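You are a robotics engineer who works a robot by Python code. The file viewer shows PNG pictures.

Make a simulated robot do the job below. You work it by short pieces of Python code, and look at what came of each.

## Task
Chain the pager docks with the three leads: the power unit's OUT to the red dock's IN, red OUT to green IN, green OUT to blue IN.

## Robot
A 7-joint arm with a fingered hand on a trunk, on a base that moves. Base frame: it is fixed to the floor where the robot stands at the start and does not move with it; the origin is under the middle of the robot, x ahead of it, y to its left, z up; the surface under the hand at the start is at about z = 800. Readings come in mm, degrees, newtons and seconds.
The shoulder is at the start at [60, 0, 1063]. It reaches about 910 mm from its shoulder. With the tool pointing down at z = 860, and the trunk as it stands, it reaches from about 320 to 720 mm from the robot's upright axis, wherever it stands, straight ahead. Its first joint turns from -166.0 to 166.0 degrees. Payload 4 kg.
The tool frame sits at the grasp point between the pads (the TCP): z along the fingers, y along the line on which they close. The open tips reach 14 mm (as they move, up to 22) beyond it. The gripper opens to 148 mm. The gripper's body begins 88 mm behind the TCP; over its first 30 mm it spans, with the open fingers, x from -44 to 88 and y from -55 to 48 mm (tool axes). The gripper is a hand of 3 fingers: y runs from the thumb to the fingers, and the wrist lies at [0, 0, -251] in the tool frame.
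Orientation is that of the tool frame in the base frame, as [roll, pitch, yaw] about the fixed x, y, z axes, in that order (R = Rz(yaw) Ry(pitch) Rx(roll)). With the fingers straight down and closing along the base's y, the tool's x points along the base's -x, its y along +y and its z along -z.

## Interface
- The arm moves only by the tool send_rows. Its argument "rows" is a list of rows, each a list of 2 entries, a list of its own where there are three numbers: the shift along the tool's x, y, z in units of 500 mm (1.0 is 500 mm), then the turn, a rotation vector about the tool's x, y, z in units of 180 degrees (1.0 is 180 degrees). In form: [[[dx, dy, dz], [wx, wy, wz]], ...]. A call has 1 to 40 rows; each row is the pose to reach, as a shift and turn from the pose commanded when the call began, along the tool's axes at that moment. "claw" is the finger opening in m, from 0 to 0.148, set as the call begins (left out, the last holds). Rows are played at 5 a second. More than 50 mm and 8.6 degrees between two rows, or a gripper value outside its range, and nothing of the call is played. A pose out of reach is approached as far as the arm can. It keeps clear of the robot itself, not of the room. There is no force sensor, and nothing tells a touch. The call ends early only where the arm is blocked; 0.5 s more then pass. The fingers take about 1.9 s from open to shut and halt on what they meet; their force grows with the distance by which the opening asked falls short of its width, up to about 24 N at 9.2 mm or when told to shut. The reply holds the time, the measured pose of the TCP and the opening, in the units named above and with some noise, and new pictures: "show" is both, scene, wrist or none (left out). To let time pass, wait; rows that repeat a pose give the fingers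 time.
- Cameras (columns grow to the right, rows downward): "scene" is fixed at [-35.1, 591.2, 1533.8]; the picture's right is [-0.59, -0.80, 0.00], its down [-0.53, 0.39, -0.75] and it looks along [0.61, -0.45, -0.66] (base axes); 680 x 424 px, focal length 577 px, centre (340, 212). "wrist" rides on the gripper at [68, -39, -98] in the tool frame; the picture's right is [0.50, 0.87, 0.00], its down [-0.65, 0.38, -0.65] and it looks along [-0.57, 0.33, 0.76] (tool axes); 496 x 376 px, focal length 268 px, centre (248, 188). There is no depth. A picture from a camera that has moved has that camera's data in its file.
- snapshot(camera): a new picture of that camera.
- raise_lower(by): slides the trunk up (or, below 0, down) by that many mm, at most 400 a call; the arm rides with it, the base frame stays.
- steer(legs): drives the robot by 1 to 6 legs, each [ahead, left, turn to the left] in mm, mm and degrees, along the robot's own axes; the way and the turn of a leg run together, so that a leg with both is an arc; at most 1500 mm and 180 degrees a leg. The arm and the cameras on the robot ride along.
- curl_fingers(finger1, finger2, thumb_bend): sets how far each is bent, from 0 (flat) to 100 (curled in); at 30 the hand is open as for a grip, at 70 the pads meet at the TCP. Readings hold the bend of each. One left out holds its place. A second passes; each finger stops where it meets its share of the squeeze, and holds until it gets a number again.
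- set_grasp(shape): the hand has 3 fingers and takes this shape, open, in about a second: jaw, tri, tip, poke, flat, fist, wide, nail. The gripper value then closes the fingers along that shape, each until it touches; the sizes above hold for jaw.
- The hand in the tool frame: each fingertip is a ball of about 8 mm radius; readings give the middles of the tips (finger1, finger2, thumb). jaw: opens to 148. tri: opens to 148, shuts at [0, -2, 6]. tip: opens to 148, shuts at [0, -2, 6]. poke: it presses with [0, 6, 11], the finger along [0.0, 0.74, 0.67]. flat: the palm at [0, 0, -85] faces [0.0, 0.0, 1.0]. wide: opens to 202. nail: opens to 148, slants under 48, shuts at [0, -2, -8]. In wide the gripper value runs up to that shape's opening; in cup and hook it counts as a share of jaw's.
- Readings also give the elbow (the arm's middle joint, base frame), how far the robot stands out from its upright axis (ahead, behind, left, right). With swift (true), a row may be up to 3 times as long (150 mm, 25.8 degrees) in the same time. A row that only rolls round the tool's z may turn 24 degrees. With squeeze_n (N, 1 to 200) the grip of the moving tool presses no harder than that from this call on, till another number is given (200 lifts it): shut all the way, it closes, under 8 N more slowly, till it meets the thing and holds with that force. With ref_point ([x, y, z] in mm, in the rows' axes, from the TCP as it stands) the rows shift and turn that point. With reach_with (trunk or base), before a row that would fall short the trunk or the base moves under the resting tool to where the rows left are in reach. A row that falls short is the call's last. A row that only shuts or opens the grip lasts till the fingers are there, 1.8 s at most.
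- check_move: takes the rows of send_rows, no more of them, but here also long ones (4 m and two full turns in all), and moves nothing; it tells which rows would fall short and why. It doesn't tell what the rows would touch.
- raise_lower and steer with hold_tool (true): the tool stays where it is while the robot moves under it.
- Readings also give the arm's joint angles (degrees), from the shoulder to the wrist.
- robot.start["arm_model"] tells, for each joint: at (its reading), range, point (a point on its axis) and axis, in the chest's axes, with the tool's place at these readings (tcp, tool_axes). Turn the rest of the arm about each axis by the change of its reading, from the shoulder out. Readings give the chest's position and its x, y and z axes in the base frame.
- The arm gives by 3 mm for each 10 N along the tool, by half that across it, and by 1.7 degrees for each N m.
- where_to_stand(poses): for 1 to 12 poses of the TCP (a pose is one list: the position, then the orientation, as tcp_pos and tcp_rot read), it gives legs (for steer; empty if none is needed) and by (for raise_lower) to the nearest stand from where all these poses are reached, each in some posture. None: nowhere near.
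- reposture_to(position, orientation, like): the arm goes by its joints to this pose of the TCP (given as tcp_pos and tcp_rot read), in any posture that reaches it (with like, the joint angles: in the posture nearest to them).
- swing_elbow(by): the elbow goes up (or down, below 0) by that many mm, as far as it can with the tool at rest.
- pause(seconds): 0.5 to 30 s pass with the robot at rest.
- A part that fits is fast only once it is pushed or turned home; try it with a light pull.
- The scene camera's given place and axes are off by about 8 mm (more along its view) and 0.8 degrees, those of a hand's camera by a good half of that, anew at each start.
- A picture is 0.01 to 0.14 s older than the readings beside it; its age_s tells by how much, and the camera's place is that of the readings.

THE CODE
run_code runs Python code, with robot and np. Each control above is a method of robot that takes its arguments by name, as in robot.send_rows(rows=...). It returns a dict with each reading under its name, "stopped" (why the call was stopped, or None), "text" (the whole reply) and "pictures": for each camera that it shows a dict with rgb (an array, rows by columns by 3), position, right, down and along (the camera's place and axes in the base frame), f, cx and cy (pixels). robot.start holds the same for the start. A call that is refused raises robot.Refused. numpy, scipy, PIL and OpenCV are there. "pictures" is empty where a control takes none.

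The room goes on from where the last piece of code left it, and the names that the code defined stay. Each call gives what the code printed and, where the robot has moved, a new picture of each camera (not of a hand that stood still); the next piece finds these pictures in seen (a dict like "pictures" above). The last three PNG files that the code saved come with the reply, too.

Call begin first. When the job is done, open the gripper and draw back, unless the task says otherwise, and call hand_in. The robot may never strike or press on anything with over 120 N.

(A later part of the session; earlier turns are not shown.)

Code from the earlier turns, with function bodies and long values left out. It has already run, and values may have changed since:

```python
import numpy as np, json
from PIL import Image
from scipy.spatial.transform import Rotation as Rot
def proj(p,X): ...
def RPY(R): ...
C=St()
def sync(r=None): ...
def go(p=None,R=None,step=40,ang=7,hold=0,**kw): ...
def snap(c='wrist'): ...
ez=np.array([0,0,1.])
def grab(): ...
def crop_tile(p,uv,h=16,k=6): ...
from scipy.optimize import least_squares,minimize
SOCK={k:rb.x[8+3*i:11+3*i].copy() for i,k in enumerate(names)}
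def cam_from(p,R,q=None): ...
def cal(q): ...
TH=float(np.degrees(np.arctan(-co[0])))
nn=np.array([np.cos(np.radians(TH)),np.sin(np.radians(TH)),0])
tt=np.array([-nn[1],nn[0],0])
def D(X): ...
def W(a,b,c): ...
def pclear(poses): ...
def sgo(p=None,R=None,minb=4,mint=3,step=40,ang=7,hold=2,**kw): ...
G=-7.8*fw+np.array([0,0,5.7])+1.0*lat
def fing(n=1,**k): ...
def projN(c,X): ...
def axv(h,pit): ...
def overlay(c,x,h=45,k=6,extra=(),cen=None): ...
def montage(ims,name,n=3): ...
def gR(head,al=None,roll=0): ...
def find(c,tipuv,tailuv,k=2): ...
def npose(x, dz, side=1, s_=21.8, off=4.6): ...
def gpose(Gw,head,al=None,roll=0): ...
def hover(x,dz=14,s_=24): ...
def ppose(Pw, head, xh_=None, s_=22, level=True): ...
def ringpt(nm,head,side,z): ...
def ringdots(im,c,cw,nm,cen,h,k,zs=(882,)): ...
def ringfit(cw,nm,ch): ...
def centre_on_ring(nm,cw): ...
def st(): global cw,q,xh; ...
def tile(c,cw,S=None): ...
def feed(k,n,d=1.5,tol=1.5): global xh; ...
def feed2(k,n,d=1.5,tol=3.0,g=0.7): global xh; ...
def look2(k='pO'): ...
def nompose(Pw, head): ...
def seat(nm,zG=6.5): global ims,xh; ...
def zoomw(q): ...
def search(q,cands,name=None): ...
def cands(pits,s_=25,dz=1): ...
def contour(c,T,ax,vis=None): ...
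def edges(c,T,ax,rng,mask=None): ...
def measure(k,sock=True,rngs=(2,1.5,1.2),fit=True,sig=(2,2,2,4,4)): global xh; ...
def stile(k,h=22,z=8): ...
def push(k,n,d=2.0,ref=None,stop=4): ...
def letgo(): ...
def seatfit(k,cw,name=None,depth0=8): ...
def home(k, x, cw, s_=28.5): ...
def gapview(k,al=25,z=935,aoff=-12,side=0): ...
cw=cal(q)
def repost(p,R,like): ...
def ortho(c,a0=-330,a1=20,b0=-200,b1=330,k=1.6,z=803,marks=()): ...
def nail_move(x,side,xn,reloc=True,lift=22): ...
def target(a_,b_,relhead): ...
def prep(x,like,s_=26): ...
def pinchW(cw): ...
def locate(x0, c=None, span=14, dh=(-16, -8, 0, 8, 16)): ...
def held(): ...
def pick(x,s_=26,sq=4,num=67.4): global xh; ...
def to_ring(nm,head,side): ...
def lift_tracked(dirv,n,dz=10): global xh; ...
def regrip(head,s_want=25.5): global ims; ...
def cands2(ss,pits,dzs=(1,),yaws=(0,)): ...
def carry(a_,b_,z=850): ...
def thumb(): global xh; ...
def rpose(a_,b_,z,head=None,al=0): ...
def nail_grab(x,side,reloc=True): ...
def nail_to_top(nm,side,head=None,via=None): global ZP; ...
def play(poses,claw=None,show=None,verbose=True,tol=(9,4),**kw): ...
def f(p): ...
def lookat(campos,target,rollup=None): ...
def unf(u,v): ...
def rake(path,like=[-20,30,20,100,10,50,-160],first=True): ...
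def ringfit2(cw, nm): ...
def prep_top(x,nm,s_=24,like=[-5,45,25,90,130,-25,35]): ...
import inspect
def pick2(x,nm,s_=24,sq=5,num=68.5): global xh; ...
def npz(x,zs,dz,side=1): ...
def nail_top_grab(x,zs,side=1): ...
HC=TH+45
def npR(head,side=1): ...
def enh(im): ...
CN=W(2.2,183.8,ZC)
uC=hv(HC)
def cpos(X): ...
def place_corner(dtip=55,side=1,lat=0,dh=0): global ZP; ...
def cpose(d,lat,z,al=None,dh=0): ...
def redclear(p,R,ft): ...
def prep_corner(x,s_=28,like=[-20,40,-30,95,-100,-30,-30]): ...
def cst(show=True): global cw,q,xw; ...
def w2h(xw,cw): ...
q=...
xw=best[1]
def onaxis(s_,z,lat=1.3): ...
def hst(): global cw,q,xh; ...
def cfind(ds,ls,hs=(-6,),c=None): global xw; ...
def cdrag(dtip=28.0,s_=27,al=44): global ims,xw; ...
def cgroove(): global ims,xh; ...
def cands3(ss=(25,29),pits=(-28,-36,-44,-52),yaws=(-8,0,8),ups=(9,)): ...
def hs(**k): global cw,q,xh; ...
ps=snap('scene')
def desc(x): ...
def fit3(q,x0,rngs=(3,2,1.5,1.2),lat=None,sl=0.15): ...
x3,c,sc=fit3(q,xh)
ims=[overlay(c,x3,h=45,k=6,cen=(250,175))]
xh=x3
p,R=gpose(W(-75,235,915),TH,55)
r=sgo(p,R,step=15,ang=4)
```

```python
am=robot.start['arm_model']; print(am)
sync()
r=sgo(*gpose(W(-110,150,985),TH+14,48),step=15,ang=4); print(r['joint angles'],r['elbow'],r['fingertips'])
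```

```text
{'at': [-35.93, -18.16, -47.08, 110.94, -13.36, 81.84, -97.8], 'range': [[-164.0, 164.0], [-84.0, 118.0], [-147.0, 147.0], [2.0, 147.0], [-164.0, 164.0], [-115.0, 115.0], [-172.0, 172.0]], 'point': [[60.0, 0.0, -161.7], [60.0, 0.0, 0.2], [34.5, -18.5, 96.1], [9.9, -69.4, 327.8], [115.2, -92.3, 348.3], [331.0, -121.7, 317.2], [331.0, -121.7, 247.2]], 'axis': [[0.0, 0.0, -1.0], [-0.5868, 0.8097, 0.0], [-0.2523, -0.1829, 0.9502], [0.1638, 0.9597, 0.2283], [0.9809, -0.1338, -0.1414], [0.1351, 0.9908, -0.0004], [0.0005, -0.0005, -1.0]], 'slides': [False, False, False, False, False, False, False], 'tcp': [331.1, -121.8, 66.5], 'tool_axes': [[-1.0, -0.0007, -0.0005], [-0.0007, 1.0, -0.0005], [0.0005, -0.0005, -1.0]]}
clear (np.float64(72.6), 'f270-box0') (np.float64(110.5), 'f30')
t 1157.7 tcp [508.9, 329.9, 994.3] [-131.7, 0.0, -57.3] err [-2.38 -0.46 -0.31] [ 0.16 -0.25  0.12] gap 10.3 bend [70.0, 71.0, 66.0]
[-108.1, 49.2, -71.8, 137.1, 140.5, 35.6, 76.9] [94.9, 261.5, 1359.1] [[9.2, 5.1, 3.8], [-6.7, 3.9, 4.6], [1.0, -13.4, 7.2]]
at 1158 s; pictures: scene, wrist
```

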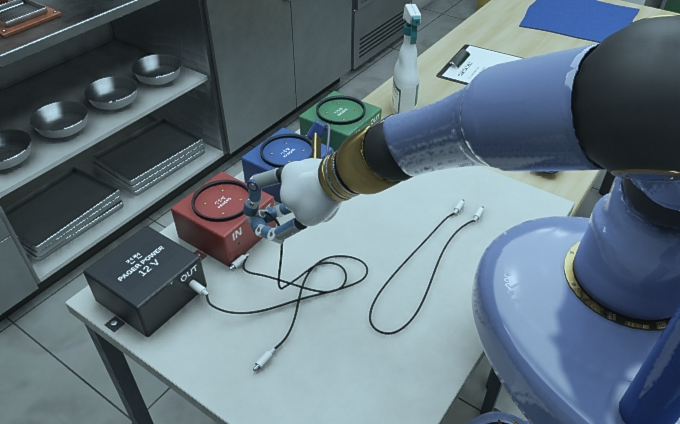

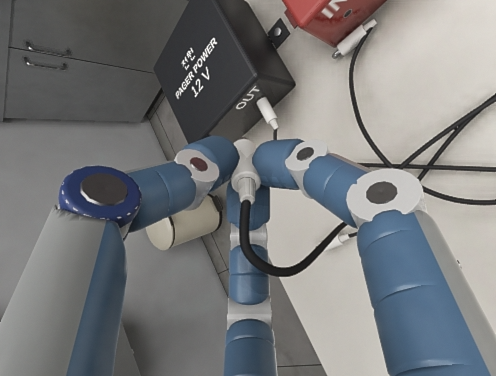

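```python
AT=np.array(am['at']); RNG=np.array(am['range']); PT=np.array(am['point']); AX=np.array(am['axis']); AX/=np.linalg.norm(AX,axis=1)[:,None]
def fk(j,chest=None):
    chest=np.array(C.last['chest position']) if chest is None else chest
    p=np.array(am['tcp']); R=np.array(am['tool_axes']).T; el=PT[3].copy()
    for i in range(6,-1,-1):
        Q=Rot.from_rotvec(AX[i]*np.radians(j[i]-AT[i])).as_matrix(); p=PT[i]+Q@(p-PT[i]); R=Q@R
        if i<3: el=PT[i]+Q@(el-PT[i])
    return p+chest,R,el+chest
def ik(p,R,like,w3=0.3):
    like=np.array(like,float)
    def f(j):
        p2,R2,_=fk(j); return np.r_[p2-p,Rot.from_matrix(R2@R.T).as_rotvec()*300,(j[2]-like[2])*w3*.1,(j-like)*.001]
    r=least_squares(f,np.clip(like,RNG[:,0]+1,RNG[:,1]-1),bounds=(RNG[:,0],RNG[:,1])); return np.round(r.x),round(float(np.linalg.norm(r.fun[:6])),1)
print(fk(C.last['joint angles'])[0],C.p)
for k in SOCK:
    p,R=gpose(SOCK[k]-nn*35-ez*9,TH,65)
    print(k,ik(p,R,[-30,45,0,120,0,-45,-120]),ik(p,R,[-30,45,0,120,140,45,30]))
for nm,(p,R) in dict(corner=cpose(0,0,2,40,-5),cornerup=cpose(-40,0,110,40,-5),edge=gpose(W(-20,255,880),TH,65),edgeR=gpose(W(-20,66,880),TH,65)).items():
    print(nm,[ik(p,R,[-30,45,j3,120,0,-25,-120]) for j3 in(-30,0,30)])
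```

```text
[510.96 329.34 994.5 ] [511.28 330.36 994.61]
pO (array([ -76.,   66.,  -18.,  109.,   46.,  -49., -172.]), 0.0) (array([-117.,  108.,  -69.,  109.,  164.,   20.,  125.]), 0.0)
rI (array([ -52.,   63.,   -7.,  121.,   27.,  -65., -172.]), 0.0) (array([-114.,  118.,  -72.,  120.,  164.,   37.,  131.]), 18.1)
rO (array([ -40.,   63.,   -6.,  125.,   15.,  -71., -172.]), 0.0) (array([ 39., 118.,  63., 125., 164.,  75., -92.]), 14.3)
bI (array([ -22.,   63.,   -9.,  127.,   -4.,  -75., -172.]), 0.0) (array([ 41.,  89.,  47., 126., 164.,  64., -61.]), 11.5)
bO (array([ -11.,   63.,  -11.,  124.,  -16.,  -74., -172.]), 0.0) (array([  0.,  62.,  -0., 124., 162.,  71.,  -2.]), 0.0)
gI (array([   9.,   63.,   -8.,  115.,  -34.,  -68., -172.]), 0.0) (array([ 17.,  63.,  -0., 115., 144.,  63.,   1.]), 0.0)
gO (array([  24.,   64.,   -1.,  106.,  -47.,  -59., -172.]), 0.0) (array([ 25.,  64.,  -0., 106., 133.,  58.,   8.]), 0.0)
corner [(array([ -58.,   53.,  -30.,  104.,  -64.,  -34., -120.]), 0.0), (array([ -35.,   48.,    0.,  104.,  -60.,  -17., -140.]), 0.0), (array([ -21.,   50.,   18.,  104.,  -37.,   -9., -172.]), 0.0)]
cornerup [(array([ -56.,   33.,  -30.,  112.,  -85.,  -30., -107.]), 0.0), (array([ -32.,   30.,   -0.,  112.,  -92.,  -17., -108.]), 0.0), (array([  -9.,   33.,   29.,  112., -123.,   -4.,  -85.]), 0.0)]
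edge [(array([ -89.,   65.,  -33.,  105.,   54.,  -33., -172.]), 0.0), (array([ -89.,   65.,  -33.,  105.,   54.,  -33., -172.]), 0.0), (array([ -89.,   65.,  -33.,  105.,   54.,  -33., -172.]), 0.0)]
edgeR [(array([ -67.,   60.,  -30.,  126.,   18.,  -56., -152.]), 0.0), (array([ -48.,   54.,  -10.,  126.,   20.,  -62., -172.]), 0.0), (array([ -48.,   54.,  -10.,  126.,   20.,  -62., -172.]), 0.0)]
at 1158 s; pictures: none, as the robot has not moved
```

```python
for k in SOCK:
    p,R=gpose(SOCK[k]-nn*35-ez*9,TH,65)
    print(k,[ik(p,R,[-5,60,j3,120,10,-60,145],w3=3) for j3 in (20,35)])
def simpath(j0,j1,n=9):
    j0=np.array(j0,float); j1=np.array(j1,float); R0=fk(j0)[1]
    for t_ in np.linspace(0,1,n):
        p,R,el=fk(j0+(j1-j0)*t_); print(np.round(D(p)),round(np.degrees(np.linalg.norm(Rot.from_matrix(R@R0.T).as_rotvec()))),np.round(R[:,2],2),np.round(el))
pT,RT=gpose(W(-90,60,990),TH+5,45)
jT,e=ik(pT,RT,[-5,60,30,120,10,-60,145],w3=3); print(jT,e); simpath(C.last['joint angles'],jT)
```

```text
pO [(array([-42.,  67.,  20., 109.,  38., -71., 160.]), 0.0), (array([-29.,  74.,  35., 109.,  31., -79., 148.]), 0.0)]
rI [(array([-25.,  66.,  20., 121.,  22., -76., 163.]), 0.0), (array([-10.,  73.,  35., 121.,  16., -81., 148.]), 0.0)]
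rO [(array([-13.,  66.,  20., 125.,  10., -77., 162.]), 0.0), (array([  3.,  74.,  35., 125.,   5., -79., 144.]), 0.0)]
bI [(array([  9.,  66.,  20., 127.,  -9., -72., 158.]), 0.0), (array([ 25.,  74.,  35., 127., -11., -69., 140.]), 0.0)]
bO [(array([ 21.,  66.,  20., 124., -20., -65., 158.]), 0.0), (array([ 36.,  73.,  35., 124., -20., -59., 140.]), 0.0)]
gI [(array([ 36.,  66.,  20., 115., -38., -53., 164.]), 0.0), (array([ 50.,  73.,  35., 115., -36., -43., 148.]), 0.0)]
gO [(array([ 44.,  68.,  22., 106., -50., -44., 172.]), 0.1), (array([ 55.,  74.,  35., 106., -50., -35., 160.]), 0.0)]
[ -8.  21.  30. 137.  40. -26. 145.] 0.0
[-110.  149.  995.] 0 [ 0.63  0.41 -0.66] [  96.  259. 1358.]
[-147.  102.  919.] 17 [ 0.49  0.24 -0.84] [ 151.  255. 1368.]
[-188.   72.  874.] 29 [ 0.34  0.12 -0.93] [ 201.  239. 1379.]
[-216.   54.  854.] 37 [ 0.24  0.04 -0.97] [ 242.  213. 1391.]
[-225.   47.  851.] 39 [ 0.2   0.02 -0.98] [ 273.  180. 1402.]
[-212.   45.  863.] 37 [ 0.24  0.04 -0.97] [ 294.  144. 1414.]
[-180.   47.  889.] 30 [ 0.34  0.09 -0.94] [ 303.  106. 1427.]
[-137.   51.  933.] 20 [ 0.49  0.18 -0.86] [ 302.   70. 1438.]
[-92.  57. 995.] 10 [ 0.64  0.28 -0.72] [ 291.   38. 1450.]
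at 1158 s; pictures: none, as the robot has not moved
```

```python
j0=C.last['joint angles']
jA=np.array([-12,28,28,122,135,6,25.]); pA,RA,_=fk(jA); print(D(pA),RPY(RA))
jB=np.array([-12,28,28,122,20,-8,140.]); pB,RB,_=fk(jB); print(D(pB),RPY(RB))
simpath(j0,jA,7); print(); simpath(jA,jB,5)
```

```text
[-73.67 174.04 992.56] [-139.55    3.51  -34.6 ]
[-52.88 147.77 994.23] [-138.89   -2.55  -39.32]
[-110.  149.  995.] 0 [ 0.63  0.41 -0.66] [  96.  259. 1358.]
[-120.  126.  925.] 10 [ 0.53  0.33 -0.78] [ 166.  256. 1367.]
[-133.  124.  884.] 17 [ 0.42  0.31 -0.85] [ 226.  234. 1377.]
[-137.  138.  872.] 22 [ 0.33  0.35 -0.88] [ 275.  197. 1389.]
[-126.  157.  889.] 24 [ 0.28  0.42 -0.86] [ 308.  152. 1401.]
[-103.  171.  932.] 24 [ 0.29  0.5  -0.82] [ 324.  103. 1415.]
[-74. 174. 993.] 24 [ 0.33  0.56 -0.76] [ 324.   55. 1429.]

[-74. 174. 993.] 0 [ 0.33  0.56 -0.76] [ 324.   55. 1429.]
[-84. 165. 982.] 4 [ 0.3   0.51 -0.8 ] [ 324.   55. 1429.]
[-81. 151. 977.] 7 [ 0.33  0.46 -0.82] [ 324.   55. 1429.]
[-68. 143. 982.] 8 [ 0.39  0.45 -0.8 ] [ 324.   55. 1429.]
[-53. 148. 994.] 8 [ 0.44  0.49 -0.75] [ 324.   55. 1429.]
at 1158 s; pictures: none, as the robot has not moved
```

```python
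r=sgo(pA,RA,step=20,ang=5); print(r['joint angles'],r['elbow'])
r=robot.swing_elbow(by=120); C.last=r; print(r['joint angles'],r['elbow'],r['tcp_pos'],r['stopped'])
simpath(r['joint angles'],jA,5)
```

```text
clear (np.float64(117.1), 'f30-box1') (np.float64(176.5), 'f30')
t 1159.3 tcp [538.3, 363.3, 992.3] [-139.5, 3.5, -34.2] err [ 1.07 -0.89 -0.26] [ 0.03 -0.04  0.39] gap 11.1 bend [70.0, 71.0, 66.0]
[-86.4, 45.3, -63.9, 121.9, 109.4, 50.3, 77.9] [192.0, 246.7, 1373.6]
[-62.3, 28.9, -31.3, 122.0, 106.4, 28.8, 66.9] [248.9, 160.6, 1429.2] [538.1, 363.6, 991.9] None
[-74. 174. 993.] 0 [ 0.33  0.56 -0.76] [ 249.  159. 1427.]
[-70. 172. 978.] 1 [ 0.34  0.56 -0.76] [ 276.  140. 1426.]
[-69. 171. 973.] 1 [ 0.35  0.55 -0.76] [ 298.  115. 1426.]
[-71. 172. 978.] 1 [ 0.34  0.55 -0.76] [ 314.   87. 1427.]
[-74. 175. 994.] 0 [ 0.33  0.56 -0.76] [ 323.   56. 1430.]
at 1161 s; pictures: scene, wrist
```

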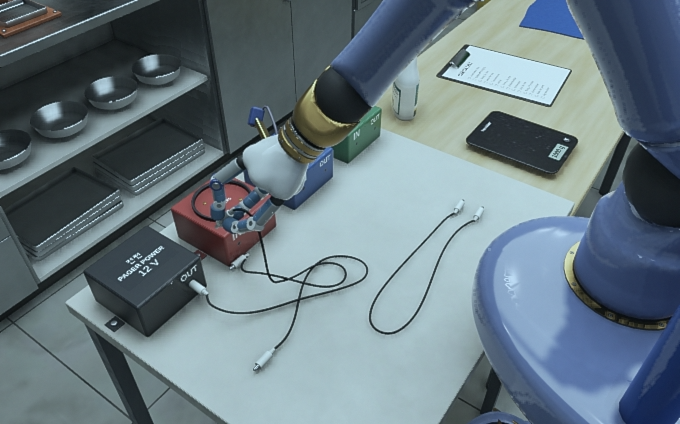

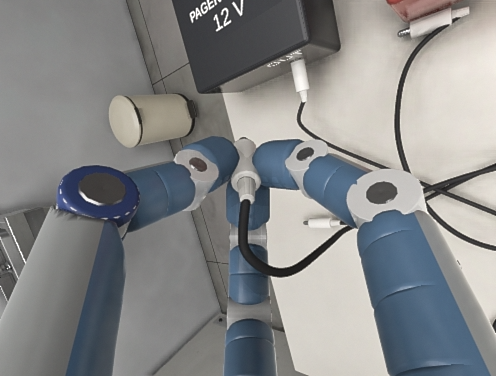

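```python
repost(pA,RA,list(jA)); repost(pB,RB,list(jB))
r=sgo(*gpose(W(-70,90,950),TH+15,55),step=20,ang=5); print(r['joint angles'],r['elbow'])
r=sgo(*gpose(W(-70,32,905),TH,62),step=20,ang=5); print(r['joint angles'],r['elbow'],r['fingertips'])
q=grab(); x1,c=search(q,[xh]); print(desc(x1)); x3,c,sc=fit3(q,xh); print(desc(x3),x3[3:],sc); ims=[overlay(c,x1,h=45,k=6,cen=(250,175)),overlay(c,x3,h=45,k=6,cen=(250,175))]; montage(ims,'m',2)
```

```text
t 1162.4 tcp [538.2, 363.7, 992.5] [-139.6, 3.4, -34.7] err [ 0.97 -0.49 -0.06] [-0.1  -0.06 -0.1 ] gap 10.9 bend [70.0, 71.0, 66.0]
[-13.4, 27.8, 26.3, 122.0, 132.6, 6.5, 27.8] [321.5, 58.8, 1432.4] None
Traceback (most recent call last):
  File "code145", line 1, in <module>
    repost(pA,RA,list(jA)); repost(pB,RB,list(jB))
                            ~~~~~~^^^^^^^^^^^^^^^^
  File "code71", line 3, in repost
    r=robot.reposture_to(position=[float(v) for v in p],orientation=[float(v) for v in RPY(R)],like=like); C.last=r
Refused: it found no way there; nothing moved
at 1162 s; pictures: scene, wrist
```

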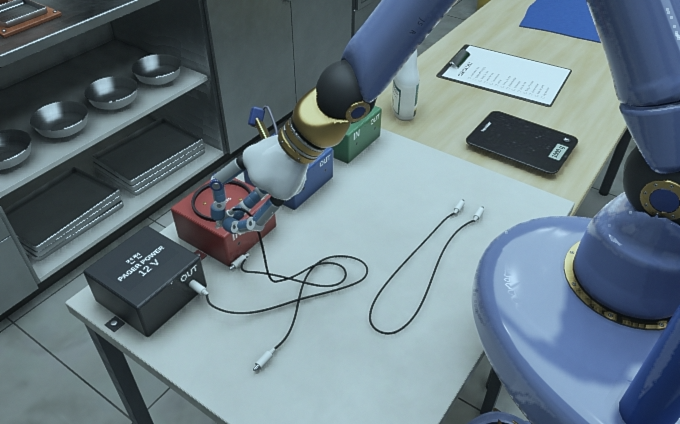

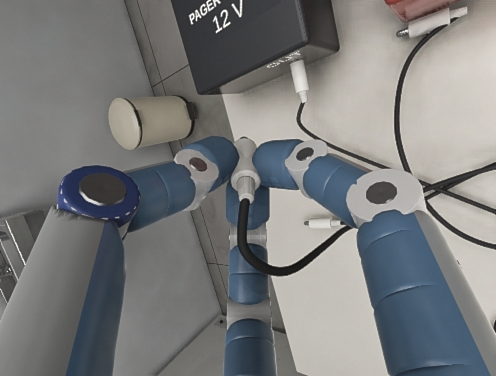

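```python
for jB in ([-10,32,28,124,25,-20,140.],[-10,36,28,124,40,-25,125.],[-10,34,28,122,60,-20,100.]):
    jB=np.array(jB); pB,RB,_=fk(jB); print(D(pB),RPY(RB)); simpath(C.last['joint angles'],jB,5)
    try:
        repost(pB,RB,[float(v) for v in jB]); break
    except robot.Refused as e: print('refused',e)
```

```text
[-33.98 109.92 975.92] [-135.25   -2.98  -50.05]
[-74. 174. 993.] 0 [ 0.33  0.56 -0.76] [ 321.   59. 1431.]
[-88. 148. 967.] 8 [ 0.31  0.46 -0.83] [ 327.   58. 1427.]
[-82. 118. 954.] 13 [ 0.37  0.37 -0.85] [ 332.   56. 1424.]
[-59. 102. 959.] 16 [ 0.48  0.35 -0.81] [ 338.   55. 1420.]
[-34. 110. 976.] 17 [ 0.56  0.42 -0.71] [ 343.   53. 1416.]
refused it found no way there; nothing moved
[-38.78  79.81 941.4 ] [-139.29   -7.39  -54.03]
[-74. 174. 993.] 0 [ 0.33  0.56 -0.76] [ 321.   59. 1431.]
[-92. 143. 957.] 9 [ 0.3   0.43 -0.85] [ 331.   59. 1424.]
[-89. 108. 936.] 16 [ 0.36  0.32 -0.88] [ 342.   58. 1417.]
[-68.  83. 931.] 20 [ 0.47  0.26 -0.84] [ 352.   57. 1409.]
[-39.  80. 941.] 22 [ 0.59  0.3  -0.75] [ 361.   56. 1401.]
refused it found no way there; nothing moved
[-45.53  72.41 945.01] [-145.51  -11.16  -48.97]
[-74. 174. 993.] 0 [ 0.33  0.56 -0.76] [ 321.   59. 1431.]
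[-86. 149. 965.] 7 [ 0.31  0.46 -0.83] [ 329.   58. 1426.]
[-84. 118. 947.] 13 [ 0.34  0.35 -0.87] [ 337.   57. 1420.]
[-70.  90. 941.] 18 [ 0.42  0.28 -0.86] [ 345.   56. 1415.]
[-46.  72. 945.] 21 [ 0.53  0.25 -0.81] [ 353.   54. 1409.]
refused it found no way there; nothing moved
at 1162 s; pictures: scene, wrist
```

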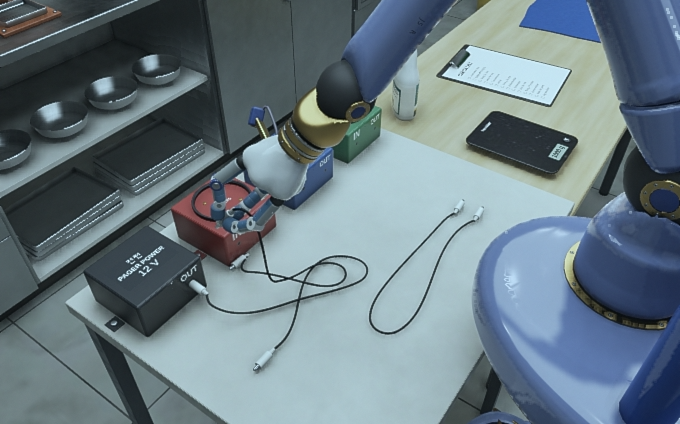

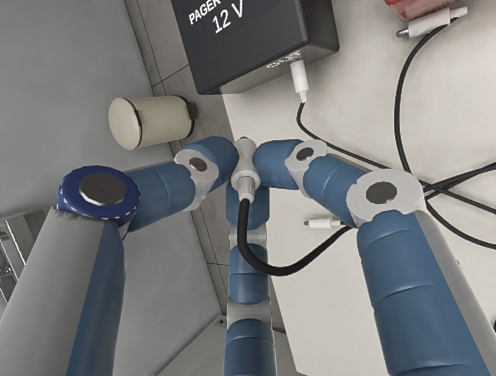

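```python
def jrows(js,deg=5):
    # rows along a joint path, offset so that it starts at the commanded pose
    j=np.array(C.last['joint angles'],float); p0,R0,_=fk(j); dp=C.p-p0; dR=C.R@R0.T; out=[]
    for jt in js:
        jt=np.array(jt,float); n=int(np.ceil(np.abs(jt-j).max()/deg))
        for t_ in np.linspace(0,1,n+1)[1:]:
            p,R,_=fk(j+(jt-j)*t_); out.append((p+dp,dR@R))
        j=jt
    return out
j=np.array(C.last['joint angles']); j1=j.copy(); j1[5]=-16; j1[1]-=4
ps=jrows([j1],deg=3); print(pclear(ps),D(ps[-1][0]))
r=play(ps+[ps[-1]]*2); print(r['joint angles'],r['elbow'])
```

```text
((np.float64(115.0), 'f30-box1'), (np.float64(166.1), 'f150')) [-97.48  93.01 980.51]
t 1164.8 tcp [541.2, 280.1, 980.4] [-156.0, -7.7, -40.2] err [ 0.72  0.31 -0.11] [0.24 0.01 0.1 ] gap 11.2 bend [70.0, 71.0, 66.0]
[-14.3, 23.4, 24.9, 122.2, 135.5, -15.0, 24.8] [300.0, 54.2, 1443.7]
at 1165 s; pictures: scene, wrist
```

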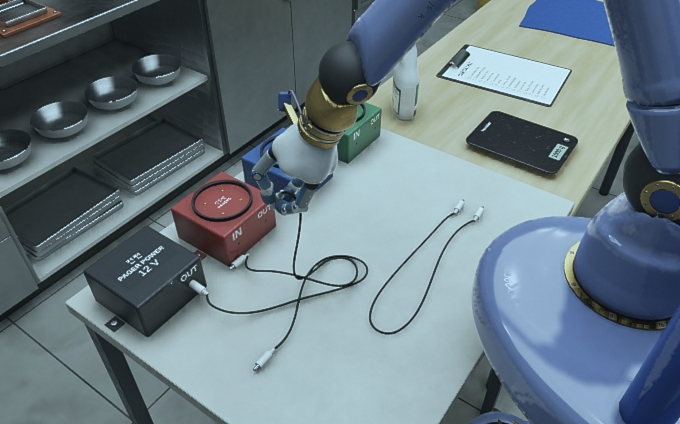

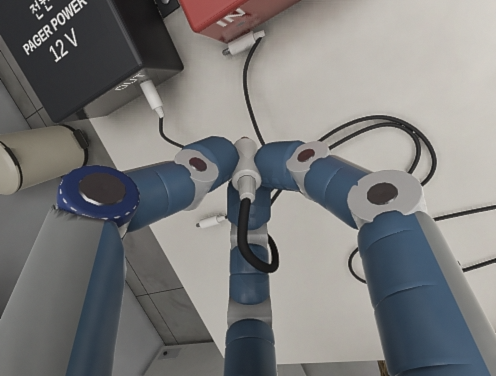

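```python
pT,RT=gpose(W(-70,32,905),TH,62)
jT,e=ik(pT,RT,[-5,60,30,120,10,-60,145],w3=3); print(jT,e)
j=np.array(C.last['joint angles']); jm=(j+jT)/2; jm[1]-=6; jm[5]=-35
ps=jrows([jm,jT],deg=4); print(len(ps),pclear(ps),[np.round(D(p)) for p,R in ps[::6]])
b_,t_=pclear(ps)
if b_[0]>15 and t_[0]>25:
    r=play(ps[:38]); print(r['joint angles'],r['elbow'])
    r=sgo(pT,RT,step=15,ang=4); print(r['joint angles'],r['elbow'],r['fingertips'])
    q=grab(); x1,c=search(q,[xh]); print(desc(x1)); x3,c,sc=fit3(q,xh); print(desc(x3),x3[3:],sc); ims=[overlay(c,x1,h=45,k=6,cen=(250,175)),overlay(c,x3,h=45,k=6,cen=(250,175))]; montage(ims,'m',2)
```

```text
[ -5.  52.  30. 138.  16. -72. 157.] 0.0
34 ((np.float64(58.9), 'f270-box1'), (np.float64(85.7), 'f150')) [array([-101.,   85.,  974.]), array([-115.,   37.,  945.]), array([-112.,   -2.,  932.]), array([-99., -26., 922.]), array([-82., -28., 910.]), array([-70.,   7., 908.])]
t 1172.0 tcp [584.0, 234.2, 913.0] [-118.5, -0.1, -71.5] err [-0.44  0.86  1.32] [-0.38  0.09 -0.18] gap 7.1 bend [71.0, 72.0, 67.0]
[-14.8, 48.3, 20.6, 138.0, 17.2, -69.4, 164.9] [405.2, 82.8, 1347.2]
clear (np.float64(64.3), 'f270-box1') (np.float64(95.4), 'f30')
t 1173.1 tcp [584.6, 231.0, 916.3] [-117.7, 0.0, -71.4] err [-0.07  0.72  1.74] [ 0.1  -0.28  0.02] gap 0.4 bend [70.0, 70.0, 70.0]
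[-13.3, 48.6, 21.6, 138.4, 16.4, -70.6, 164.2] [410.0, 74.5, 1344.2] [[5.1, 3.1, 8.3], [-4.1, 3.1, 8.4], [0.1, -5.9, 7.2]]
score 10.5 [ 29.64   2.05 -12.71] [  3.77 -39.85]
(np.float64(30.94989353260568), np.float64(0.48819184850220676), np.float64(9.270702327969445))
(np.float64(27.202451092109918), np.float64(-0.7554450298855064), np.float64(10.410599254641907)) [  8.5  -43.62] 16.12126421284983
at 1174 s; pictures: scene, wrist, m.png
```

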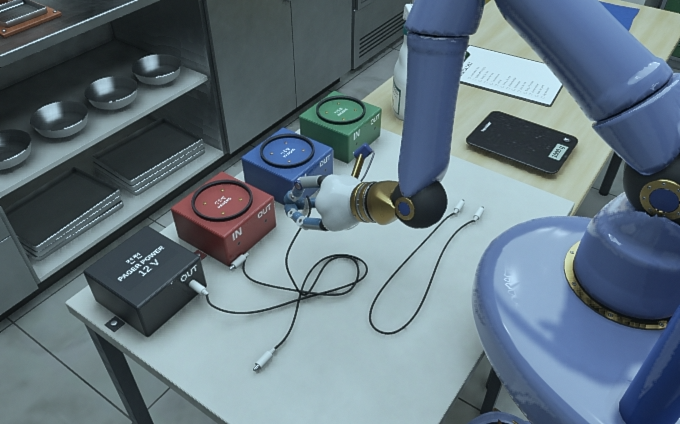

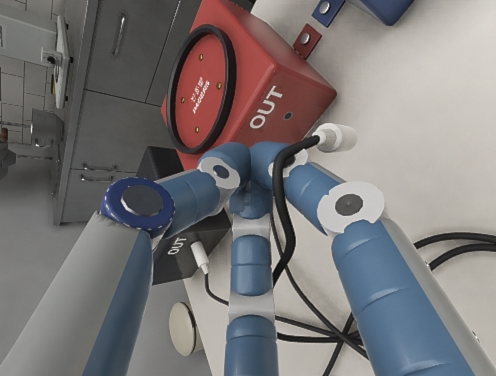

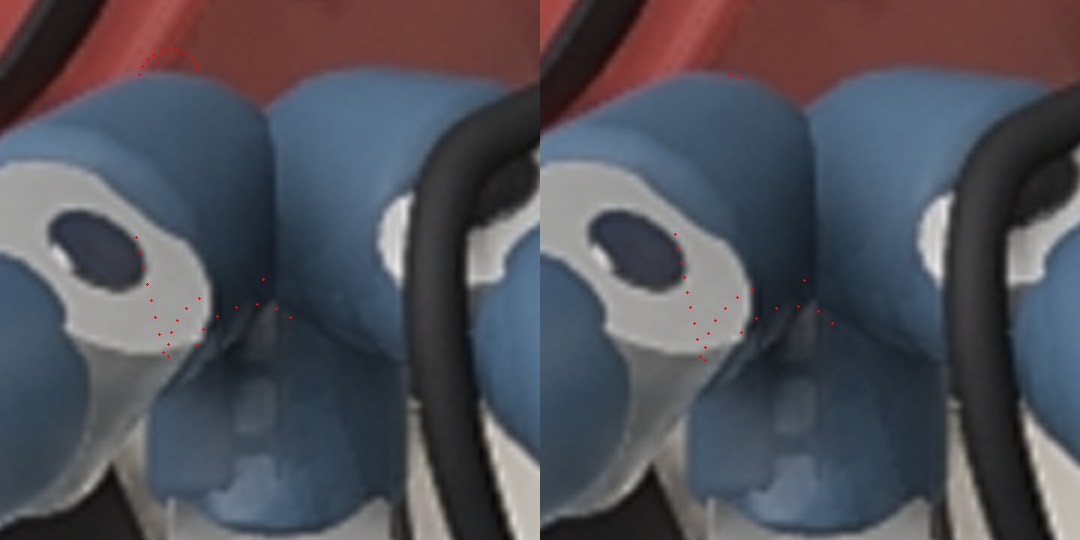

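```python
r=sgo(*gpose(W(-95,-50,900),TH,50),step=12,ang=4,squeeze_n=5); print(r['joint angles'])
r=sgo(*gpose(W(-95,-50,865),TH,40),step=8,ang=3); print(r['joint angles'])
ps=snap('scene'); Image.fromarray(crop_tile(ps,np.round(proj(ps,W(-95,-50,840))),70,5)).save('s.png')
```

```text
clear (np.float64(63.2), 'f150-box1') (np.float64(92.9), 'f150')
t 1177.7 tcp [587.6, 143.6, 908.1] [-130.1, 0.0, -71.5] err [-1.41 -1.64 -1.54] [-0.03  0.09 -0.08] gap 0.4 bend [69.0, 70.0, 70.0]
[10.0, 41.8, 28.7, 141.8, 9.4, -50.4, 155.7]
clear (np.float64(73.7), 'f270-box2') (np.float64(56.2), 'f30')
t 1179.2 tcp [590.4, 146.4, 874.0] [-139.9, 0.2, -71.5] err [-0.19  0.63 -0.38] [ 0.22 -0.03 -0.08] gap 0.4 bend [69.0, 70.0, 70.0]
[6.8, 43.2, 26.2, 135.4, 16.3, -37.2, 151.3]
at 1179 s; pictures: scene, wrist, s.png
```

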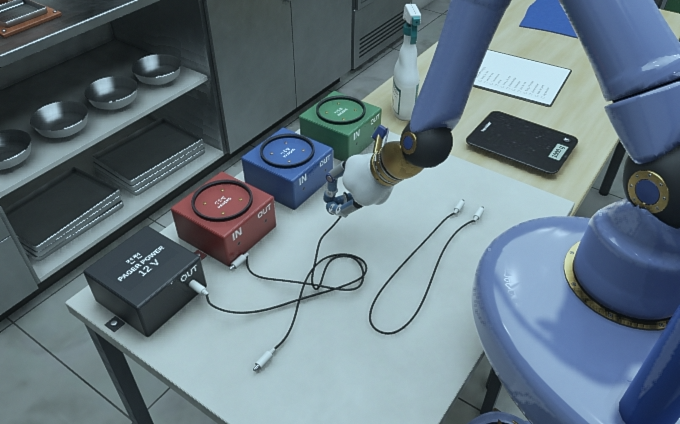

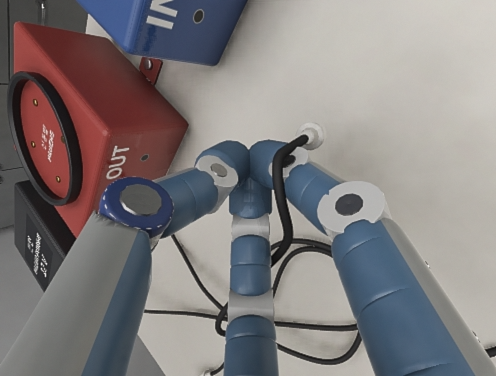

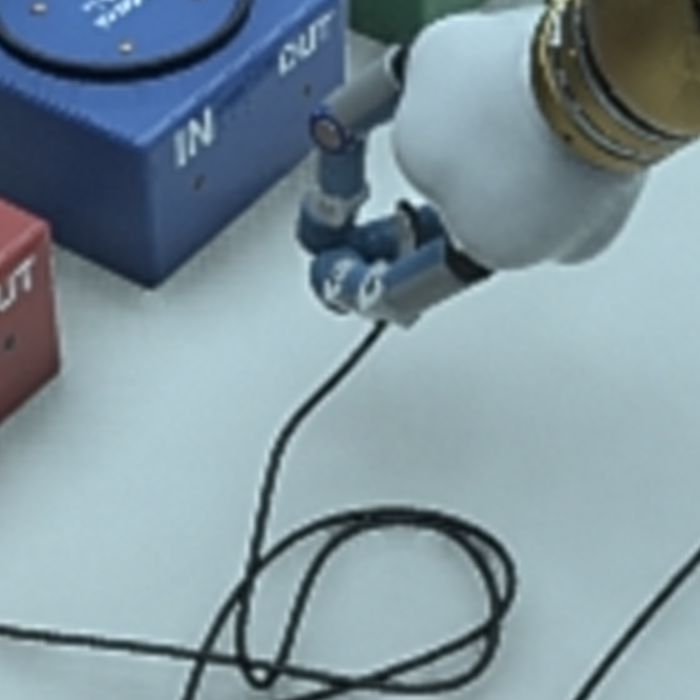

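```python
r=sgo(*gpose(W(-120,-50,838),TH,28),step=5,ang=2); print(r['joint angles'])
r=sgo(*gpose(W(-122,-50,830),TH,15),step=5,ang=2); print(r['joint angles'])
r=go(claw=0.075,squeeze_n=200,hold=5); print(r['fingertips'])
ps=snap('scene'); Image.fromarray(crop_tile(ps,np.round(proj(ps,W(-110,-60,830))),70,5)).save('s.png')
```

```text
clear (np.float64(77.1), 'f270-box2') (np.float64(28.2), 'f30')
t 1183.4 tcp [570.2, 137.2, 848.1] [-151.8, 0.0, -71.5] err [ 1.51 -1.21  1.41] [ 0.06 -0.19 -0.08] gap 0.4 bend [69.0, 70.0, 70.0]
[1.0, 42.1, 20.3, 131.6, 26.4, -22.7, 145.4]
clear (np.float64(68.1), 'f270-box2') (np.float64(19.2), 'f30')
t 1185.5 tcp [569.8, 137.9, 836.3] [-165.1, 0.1, -71.4] err [ 1.25 -0.46 -1.22] [0.06 0.13 0.02] gap 0.4 bend [69.0, 70.0, 70.0]
[-20.8, 41.3, -3.3, 121.1, 40.2, 3.6, 140.1]
t 1187.7 tcp [569.7, 137.9, 836.3] [-165.1, 0.1, -71.4] err [ 1.15 -0.46 -1.22] [0.06 0.13 0.02] gap 74.9 bend [50.0, 50.0, 50.0]
[[38.4, 22.3, 5.3], [-38.4, 23.2, 6.1], [-0.2, -44.9, 6.0]]
at 1188 s; pictures: scene, wrist, s.png
```

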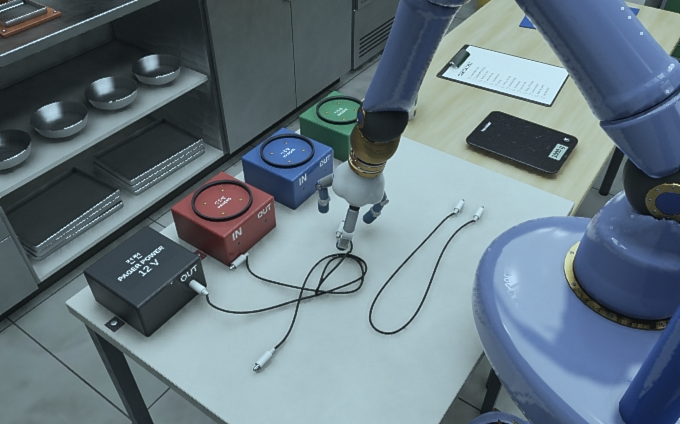

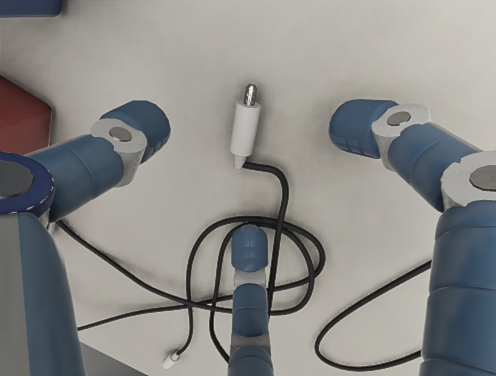

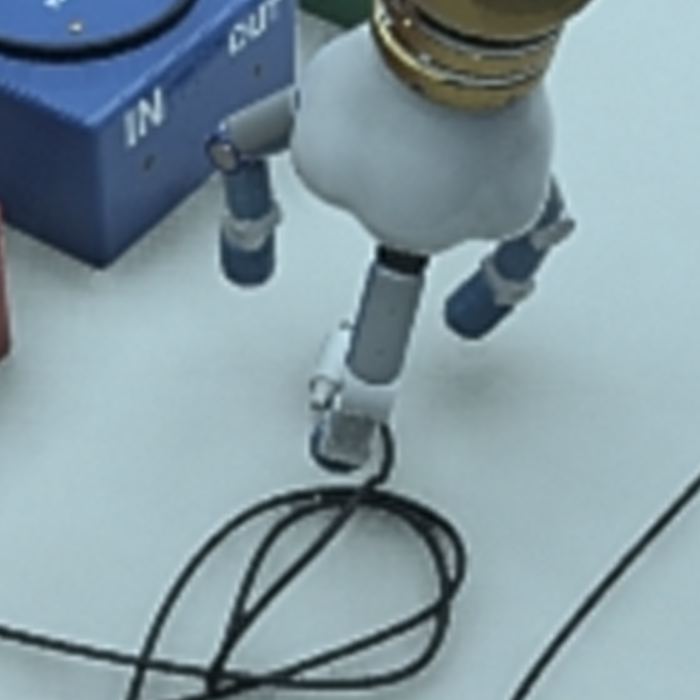

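```python
ZP=806.
c0=cal(grab()); x=find(c0,(251,83),(238,168),k=1); print(D(x[:3]),x[3])
sgo(C.p+[0,0,110],step=25,verbose=False)
p,R=npose(x,170,1); r=sgo(p,R,step=25,ang=6); print(r['joint angles'])
r=go(claw=0.148,hold=5,verbose=False)
c=cal(grab()); Image.fromarray(ortho(c,a0=-331,a1=20,b0=-299,b1=329,k=2)).save('map.png')
```

```text
[598.08 119.38 805.95 -50.39   0.04] [-93.99 -77.4  805.95] 0.69
[-93.99 -77.4  805.95] -50.3898802577283
clear (np.float64(91.7), 'f270-box2') (np.float64(128.6), 'f150')
t 1191.0 tcp [579.8, 133.0, 971.7] [179.8, 0.2, -50.2] err [-0.84 -0.24  1.7 ] [0.03 0.28 0.19] gap 75.0 bend [50.0, 50.0, 50.0]
[-37.7, 32.5, -26.9, 104.5, 19.3, 47.8, 141.5]
at 1194 s; pictures: scene, wrist, map.png
```

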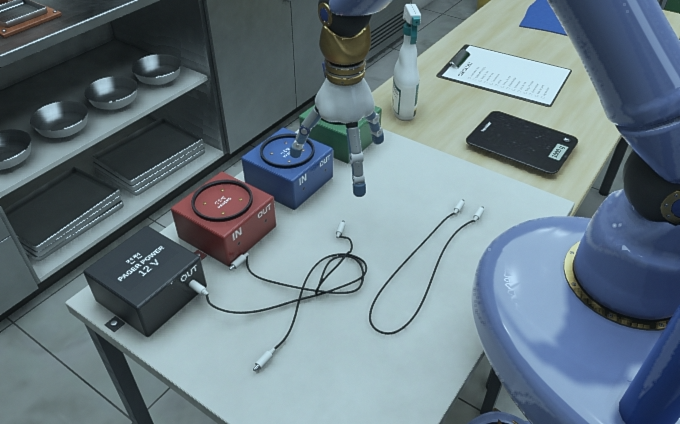

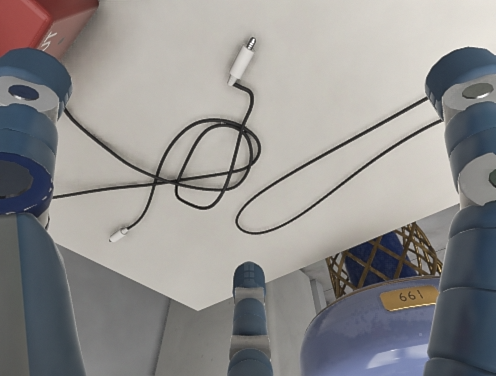

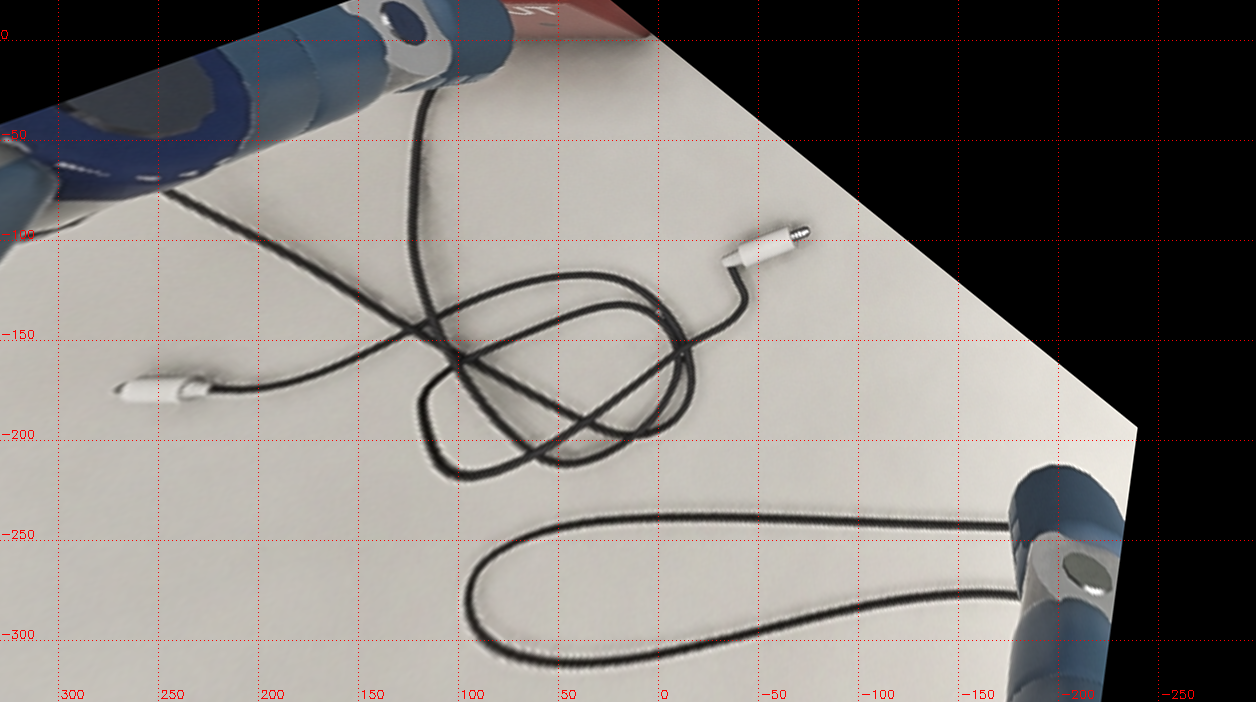

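```python
x,c=locate(x,span=6,dh=(-6,0,6))
ims,ok=nail_grab(x,1); print(ok)
if ok:
    sgo([C.p[0],C.p[1],880],step=15,hold=0,verbose=False)
    r=sgo(W(-80,60,905),npR(TH),step=15,ang=5,hold=0,verbose=False)
    r=sgo(W(-25,160,908),npR(HC),step=15,ang=5,hold=1); print(r['joint angles'],r['finger_gap'])
    if r['finger_gap']>9:
        i2,x=place_corner(dtip=50,dh=4); ims+=i2
montage(ims,'m',3)
```

```text
plug [597.62 120.47 805.99 -49.78   0.01] [-94.08 -76.22 805.99] 595 0.72
[-36.0, 36.9, -24.7, 105.4, 21.8, 42.7, 139.1]
clear (np.float64(36.0), 'cam-box2') (np.float64(21.0), 'f30')
t 1201.2 tcp [579.3, 133.8, 823.4] [179.9, 0.0, -49.8] err [-0.73 -0.35 -0.6 ] [-0.06  0.08 -0.02] gap 26.8 bend [68.0, 68.0, 56.0]
plug [598.36 120.31 806.   -50.03   0.  ] {'rear': 0.39, 'front': 0.56, 'end': 0.26, 'side': 0.54, 'cone': 0.25, 'tip': 0.24, 'pin': 0.38}
[[14.0, 9.1, -8.4], [-9.3, 5.6, -8.6], [0.3, -17.3, -8.2]]
[[14.0, 9.1, -8.4], [-9.3, 5.6, -8.6], [0.3, -17.3, -8.2]] 14.1
True
clear (np.float64(22.8), 'f30-box1') (np.float64(102.1), 'f30')
t 1213.8 tcp [588.5, 365.8, 909.3] [179.9, 0.1, 63.7] err [ 0.66 -0.59  1.3 ] [-0.13 -0.05  0.12] gap 14.0 bend [71.0, 73.0, 59.0]
[-37.4, 53.4, 3.6, 72.4, -3.6, 54.4, 68.0] 14.0
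clear (np.float64(21.8), 'f30-box0') (np.float64(96.8), 'f150')
t 1215.3 tcp [623.9, 419.6, 900.2] [-179.7, 0.3, 67.4] err [-0.32 -0.89  0.4 ] [-0.16  0.39 -0.18] gap 14.0 bend [71.0, 73.0, 59.0]
[-39.7, 68.1, 4.2, 44.0, -4.2, 68.3, 65.4] 14.0
t 1217.2 tcp [623.7, 420.0, 878.5] [-179.9, 0.2, 67.4] err [-0.52 -0.49  1.7 ] [-0.15  0.17 -0.18] gap 14.1 bend [71.0, 73.0, 59.0]
plug [631.68 438.77 880.8   53.13   0.  ] {'rear': 0.3, 'front': 0.46, 'side': 0.56, 'tip': 1.1, 'pin': 0.89}
corner frame [48.27 -4.65  6.  ] -10.445434542072036
at 1222 s; pictures: scene, wrist, m.png
```

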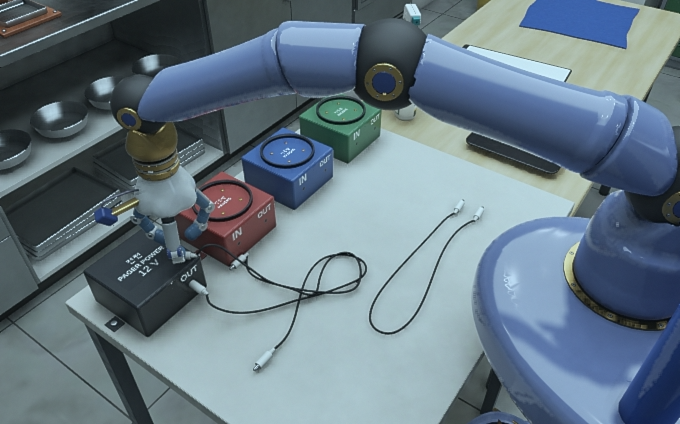

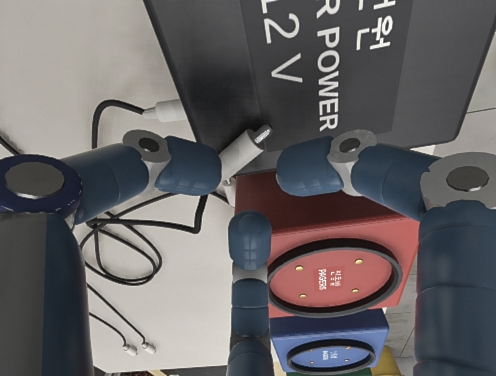

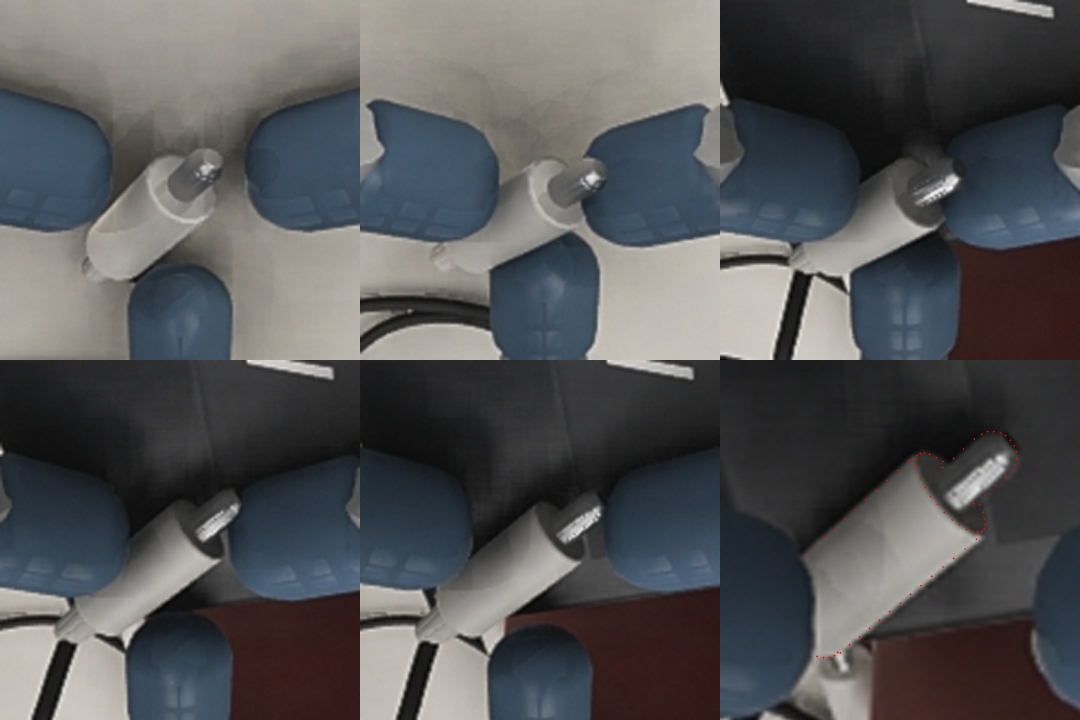

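```python
def to_tilt(x,like=[-58,33,-32,112,-85,-30,-107]):
    global xw
    Gw=prep_corner(x,27); hd=HC+np.clip(x[3]-HC,-10,6)
    repost(*gpose(Gw-uC*40+[0,0,115],hd,44),like)
    fing(2,thumb_bend=45,finger1=63.3,finger2=63.3)
    sgo(*gpose(Gw+[0,0,55],hd,44),verbose=False,hold=0); r=sgo(*gpose(Gw+[0,0,17],hd,44),minb=-2,step=12); print(r['joint angles'],r['elbow'])
    T=cpos(x[:3]); c=cfind((T[0]-2,T[0]+2),(T[1]-2,T[1]+2),(x[3]-HC,))
    return overlay(c,xw,h=70,k=5,extra=[CN,CN+nn*20,CN+tt*20])
im=to_tilt(x); Image.fromarray(im).save('m.png')
```

```text
t 1231.4 tcp [598.7, 382.8, 1008.1] [-136.1, -0.1, -36.4] err [0.04 0.12 0.78] [-0.14 -0.02  0.02] gap 21.2 bend [64.0, 64.0, 64.0]
[-56.5, 32.6, -26.9, 112.4, -73.7, -25.2, -112.6] [273.1, 163.5, 1414.9] None
fingers [63.0, 63.0, 45.0] [[17.8, 10.5, 6.0], [-17.7, 11.1, 6.2], [-0.8, -55.5, 6.7]] 52.6
clear (np.float64(13.7), 'f30-box0') (np.float64(88.7), 'f30')
t 1235.3 tcp [617.8, 419.3, 909.7] [-136.2, 0.0, -36.6] err [1.34 0.8  0.38] [-0.16  0.12 -0.18] gap 52.7 bend [63.0, 63.0, 45.0]
[-58.3, 50.5, -27.7, 103.5, -55.2, -30.0, -123.2] [306.6, 227.2, 1335.3]
score 86 [48.07 -6.27  6.01] -11.094032251858728
at 1236 s; pictures: scene, wrist, m.png
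```

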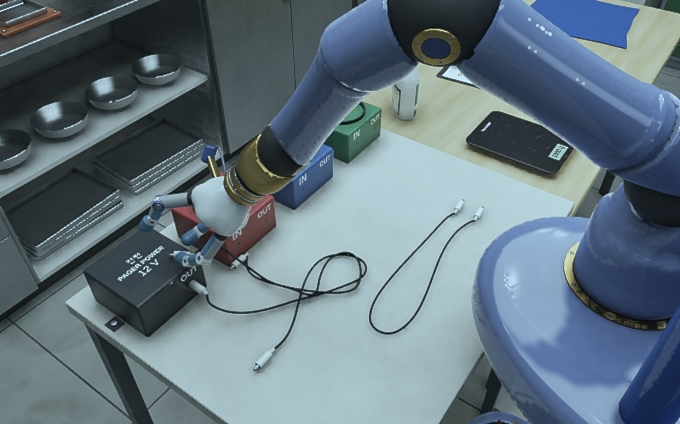

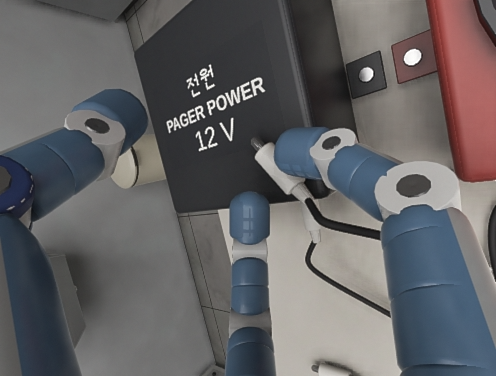

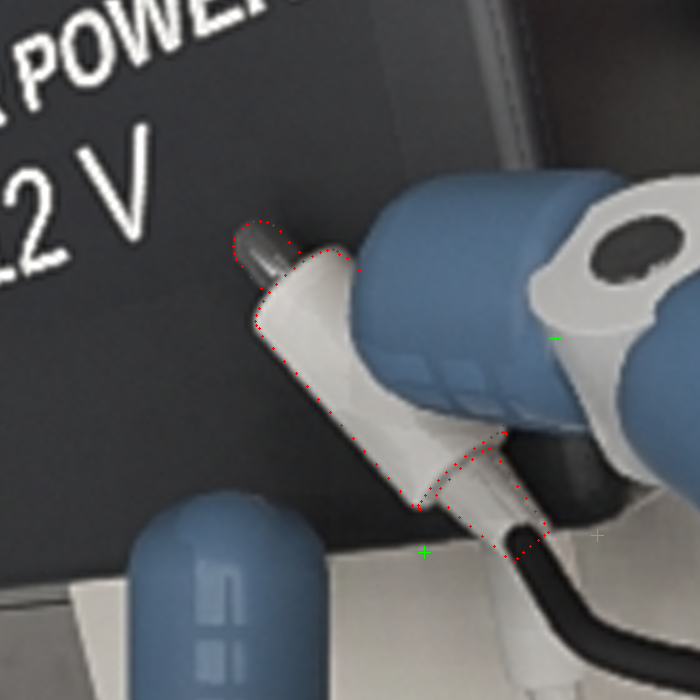

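```python
cdrag(dtip=28.5); fing(1,thumb_bend=62); fing(1,thumb_bend=65); fing(1,finger1=64.8,finger2=64.8); cst()
montage(ims,'m',4)
ps=snap('scene'); Image.fromarray(crop_tile(ps,np.round(proj(ps,CN)),50,7)).save('s.png')
```

```text
fingers [63.0, 63.0, 56.0] [[17.8, 10.5, 6.0], [-18.2, 9.7, 6.7], [-0.2, -34.0, 5.9]] 33.2
tip [47.86 -6.1   6.69] dh,pit [-10.28  -1.03] | G [22.52 -0.9  14.83] s 26.0 G-axis lat,z [0.59 7.67] | [[17.8, 10.5, 6.0], [-18.2, 9.7, 6.7], [-0.2, -34.0, 5.9]] 1.02
fingers [64.0, 64.0, 56.0] [[17.3, 10.5, 6.3], [-16.8, 10.8, 5.5], [-0.2, -34.0, 5.9]] 32.1
fingers [66.0, 66.0, 56.0] [[13.6, 8.0, 5.6], [-13.8, 8.5, 5.9], [-0.2, -34.0, 5.9]] 29.1
fingers [67.0, 66.0, 56.0] [[11.6, 5.5, 6.5], [-12.9, 7.8, 7.5], [-0.2, -34.0, 5.9]] 27.0
tip [48.51 -6.98  6.67] dh,pit [-11.27  -1.09] | G [22.16  0.39 10.02] s 27.3 G-axis lat,z [2.08 2.83] | [[12.8, 7.4, 5.6], [-12.9, 7.8, 7.5], [-0.2, -34.0, 5.9]] 0.65
tip [41.15 -5.61  6.07] dh,pit [-11.17   0.27] | G [13.59  0.63 10.59] s 28.2 G-axis lat,z [0.78 4.66] | [[12.8, 7.4, 5.6], [-12.9, 7.8, 7.5], [-0.2, -34.0, 5.9]] 1.04
tip [31.02 -3.94  5.69] dh,pit [-8.76 -0.32] | G [3.39 1.34 9.51] s 28.1 G-axis lat,z [1.01 3.67] | [[12.8, 7.4, 5.6], [-13.6, 5.9, 7.2], [-0.2, -34.0, 5.9]] 1.19
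tip [29.1  -4.    6.26] dh,pit [-7.94 -0.09] | G [ 1.15  0.95 10.18] s 28.4 G-axis lat,z [1.04 3.87] | [[12.8, 7.4, 5.6], [-13.6, 5.9, 7.2], [-0.2, -34.0, 5.9]] 0.94
cmd G [1.26 0.14 9.8 ]
fingers [66.0, 67.0, 62.0] [[11.9, 8.5, 7.5], [-13.2, 5.9, 6.7], [-0.3, -24.3, 6.4]] 19.1
fingers [67.0, 66.0, 65.0] [[13.2, 5.1, 6.8], [-12.8, 7.7, 5.8], [0.3, -17.2, 6.0]] 11.3
fingers [65.0, 64.0, 64.0] [[14.9, 8.8, 5.6], [-15.8, 10.0, 6.0], [0.3, -17.2, 6.0]] 14.9
tip [29.33 -3.65  6.16] dh,pit [-3.78  0.56] | G [1.14 0.83 9.92] s 28.4 G-axis lat,z [2.62 4.04] | [[16.4, 10.3, 7.0], [-15.8, 10.0, 6.0], [0.3, -17.2, 6.0]] 1.14
at 1252 s; pictures: scene, wrist, m.png, s.png
```

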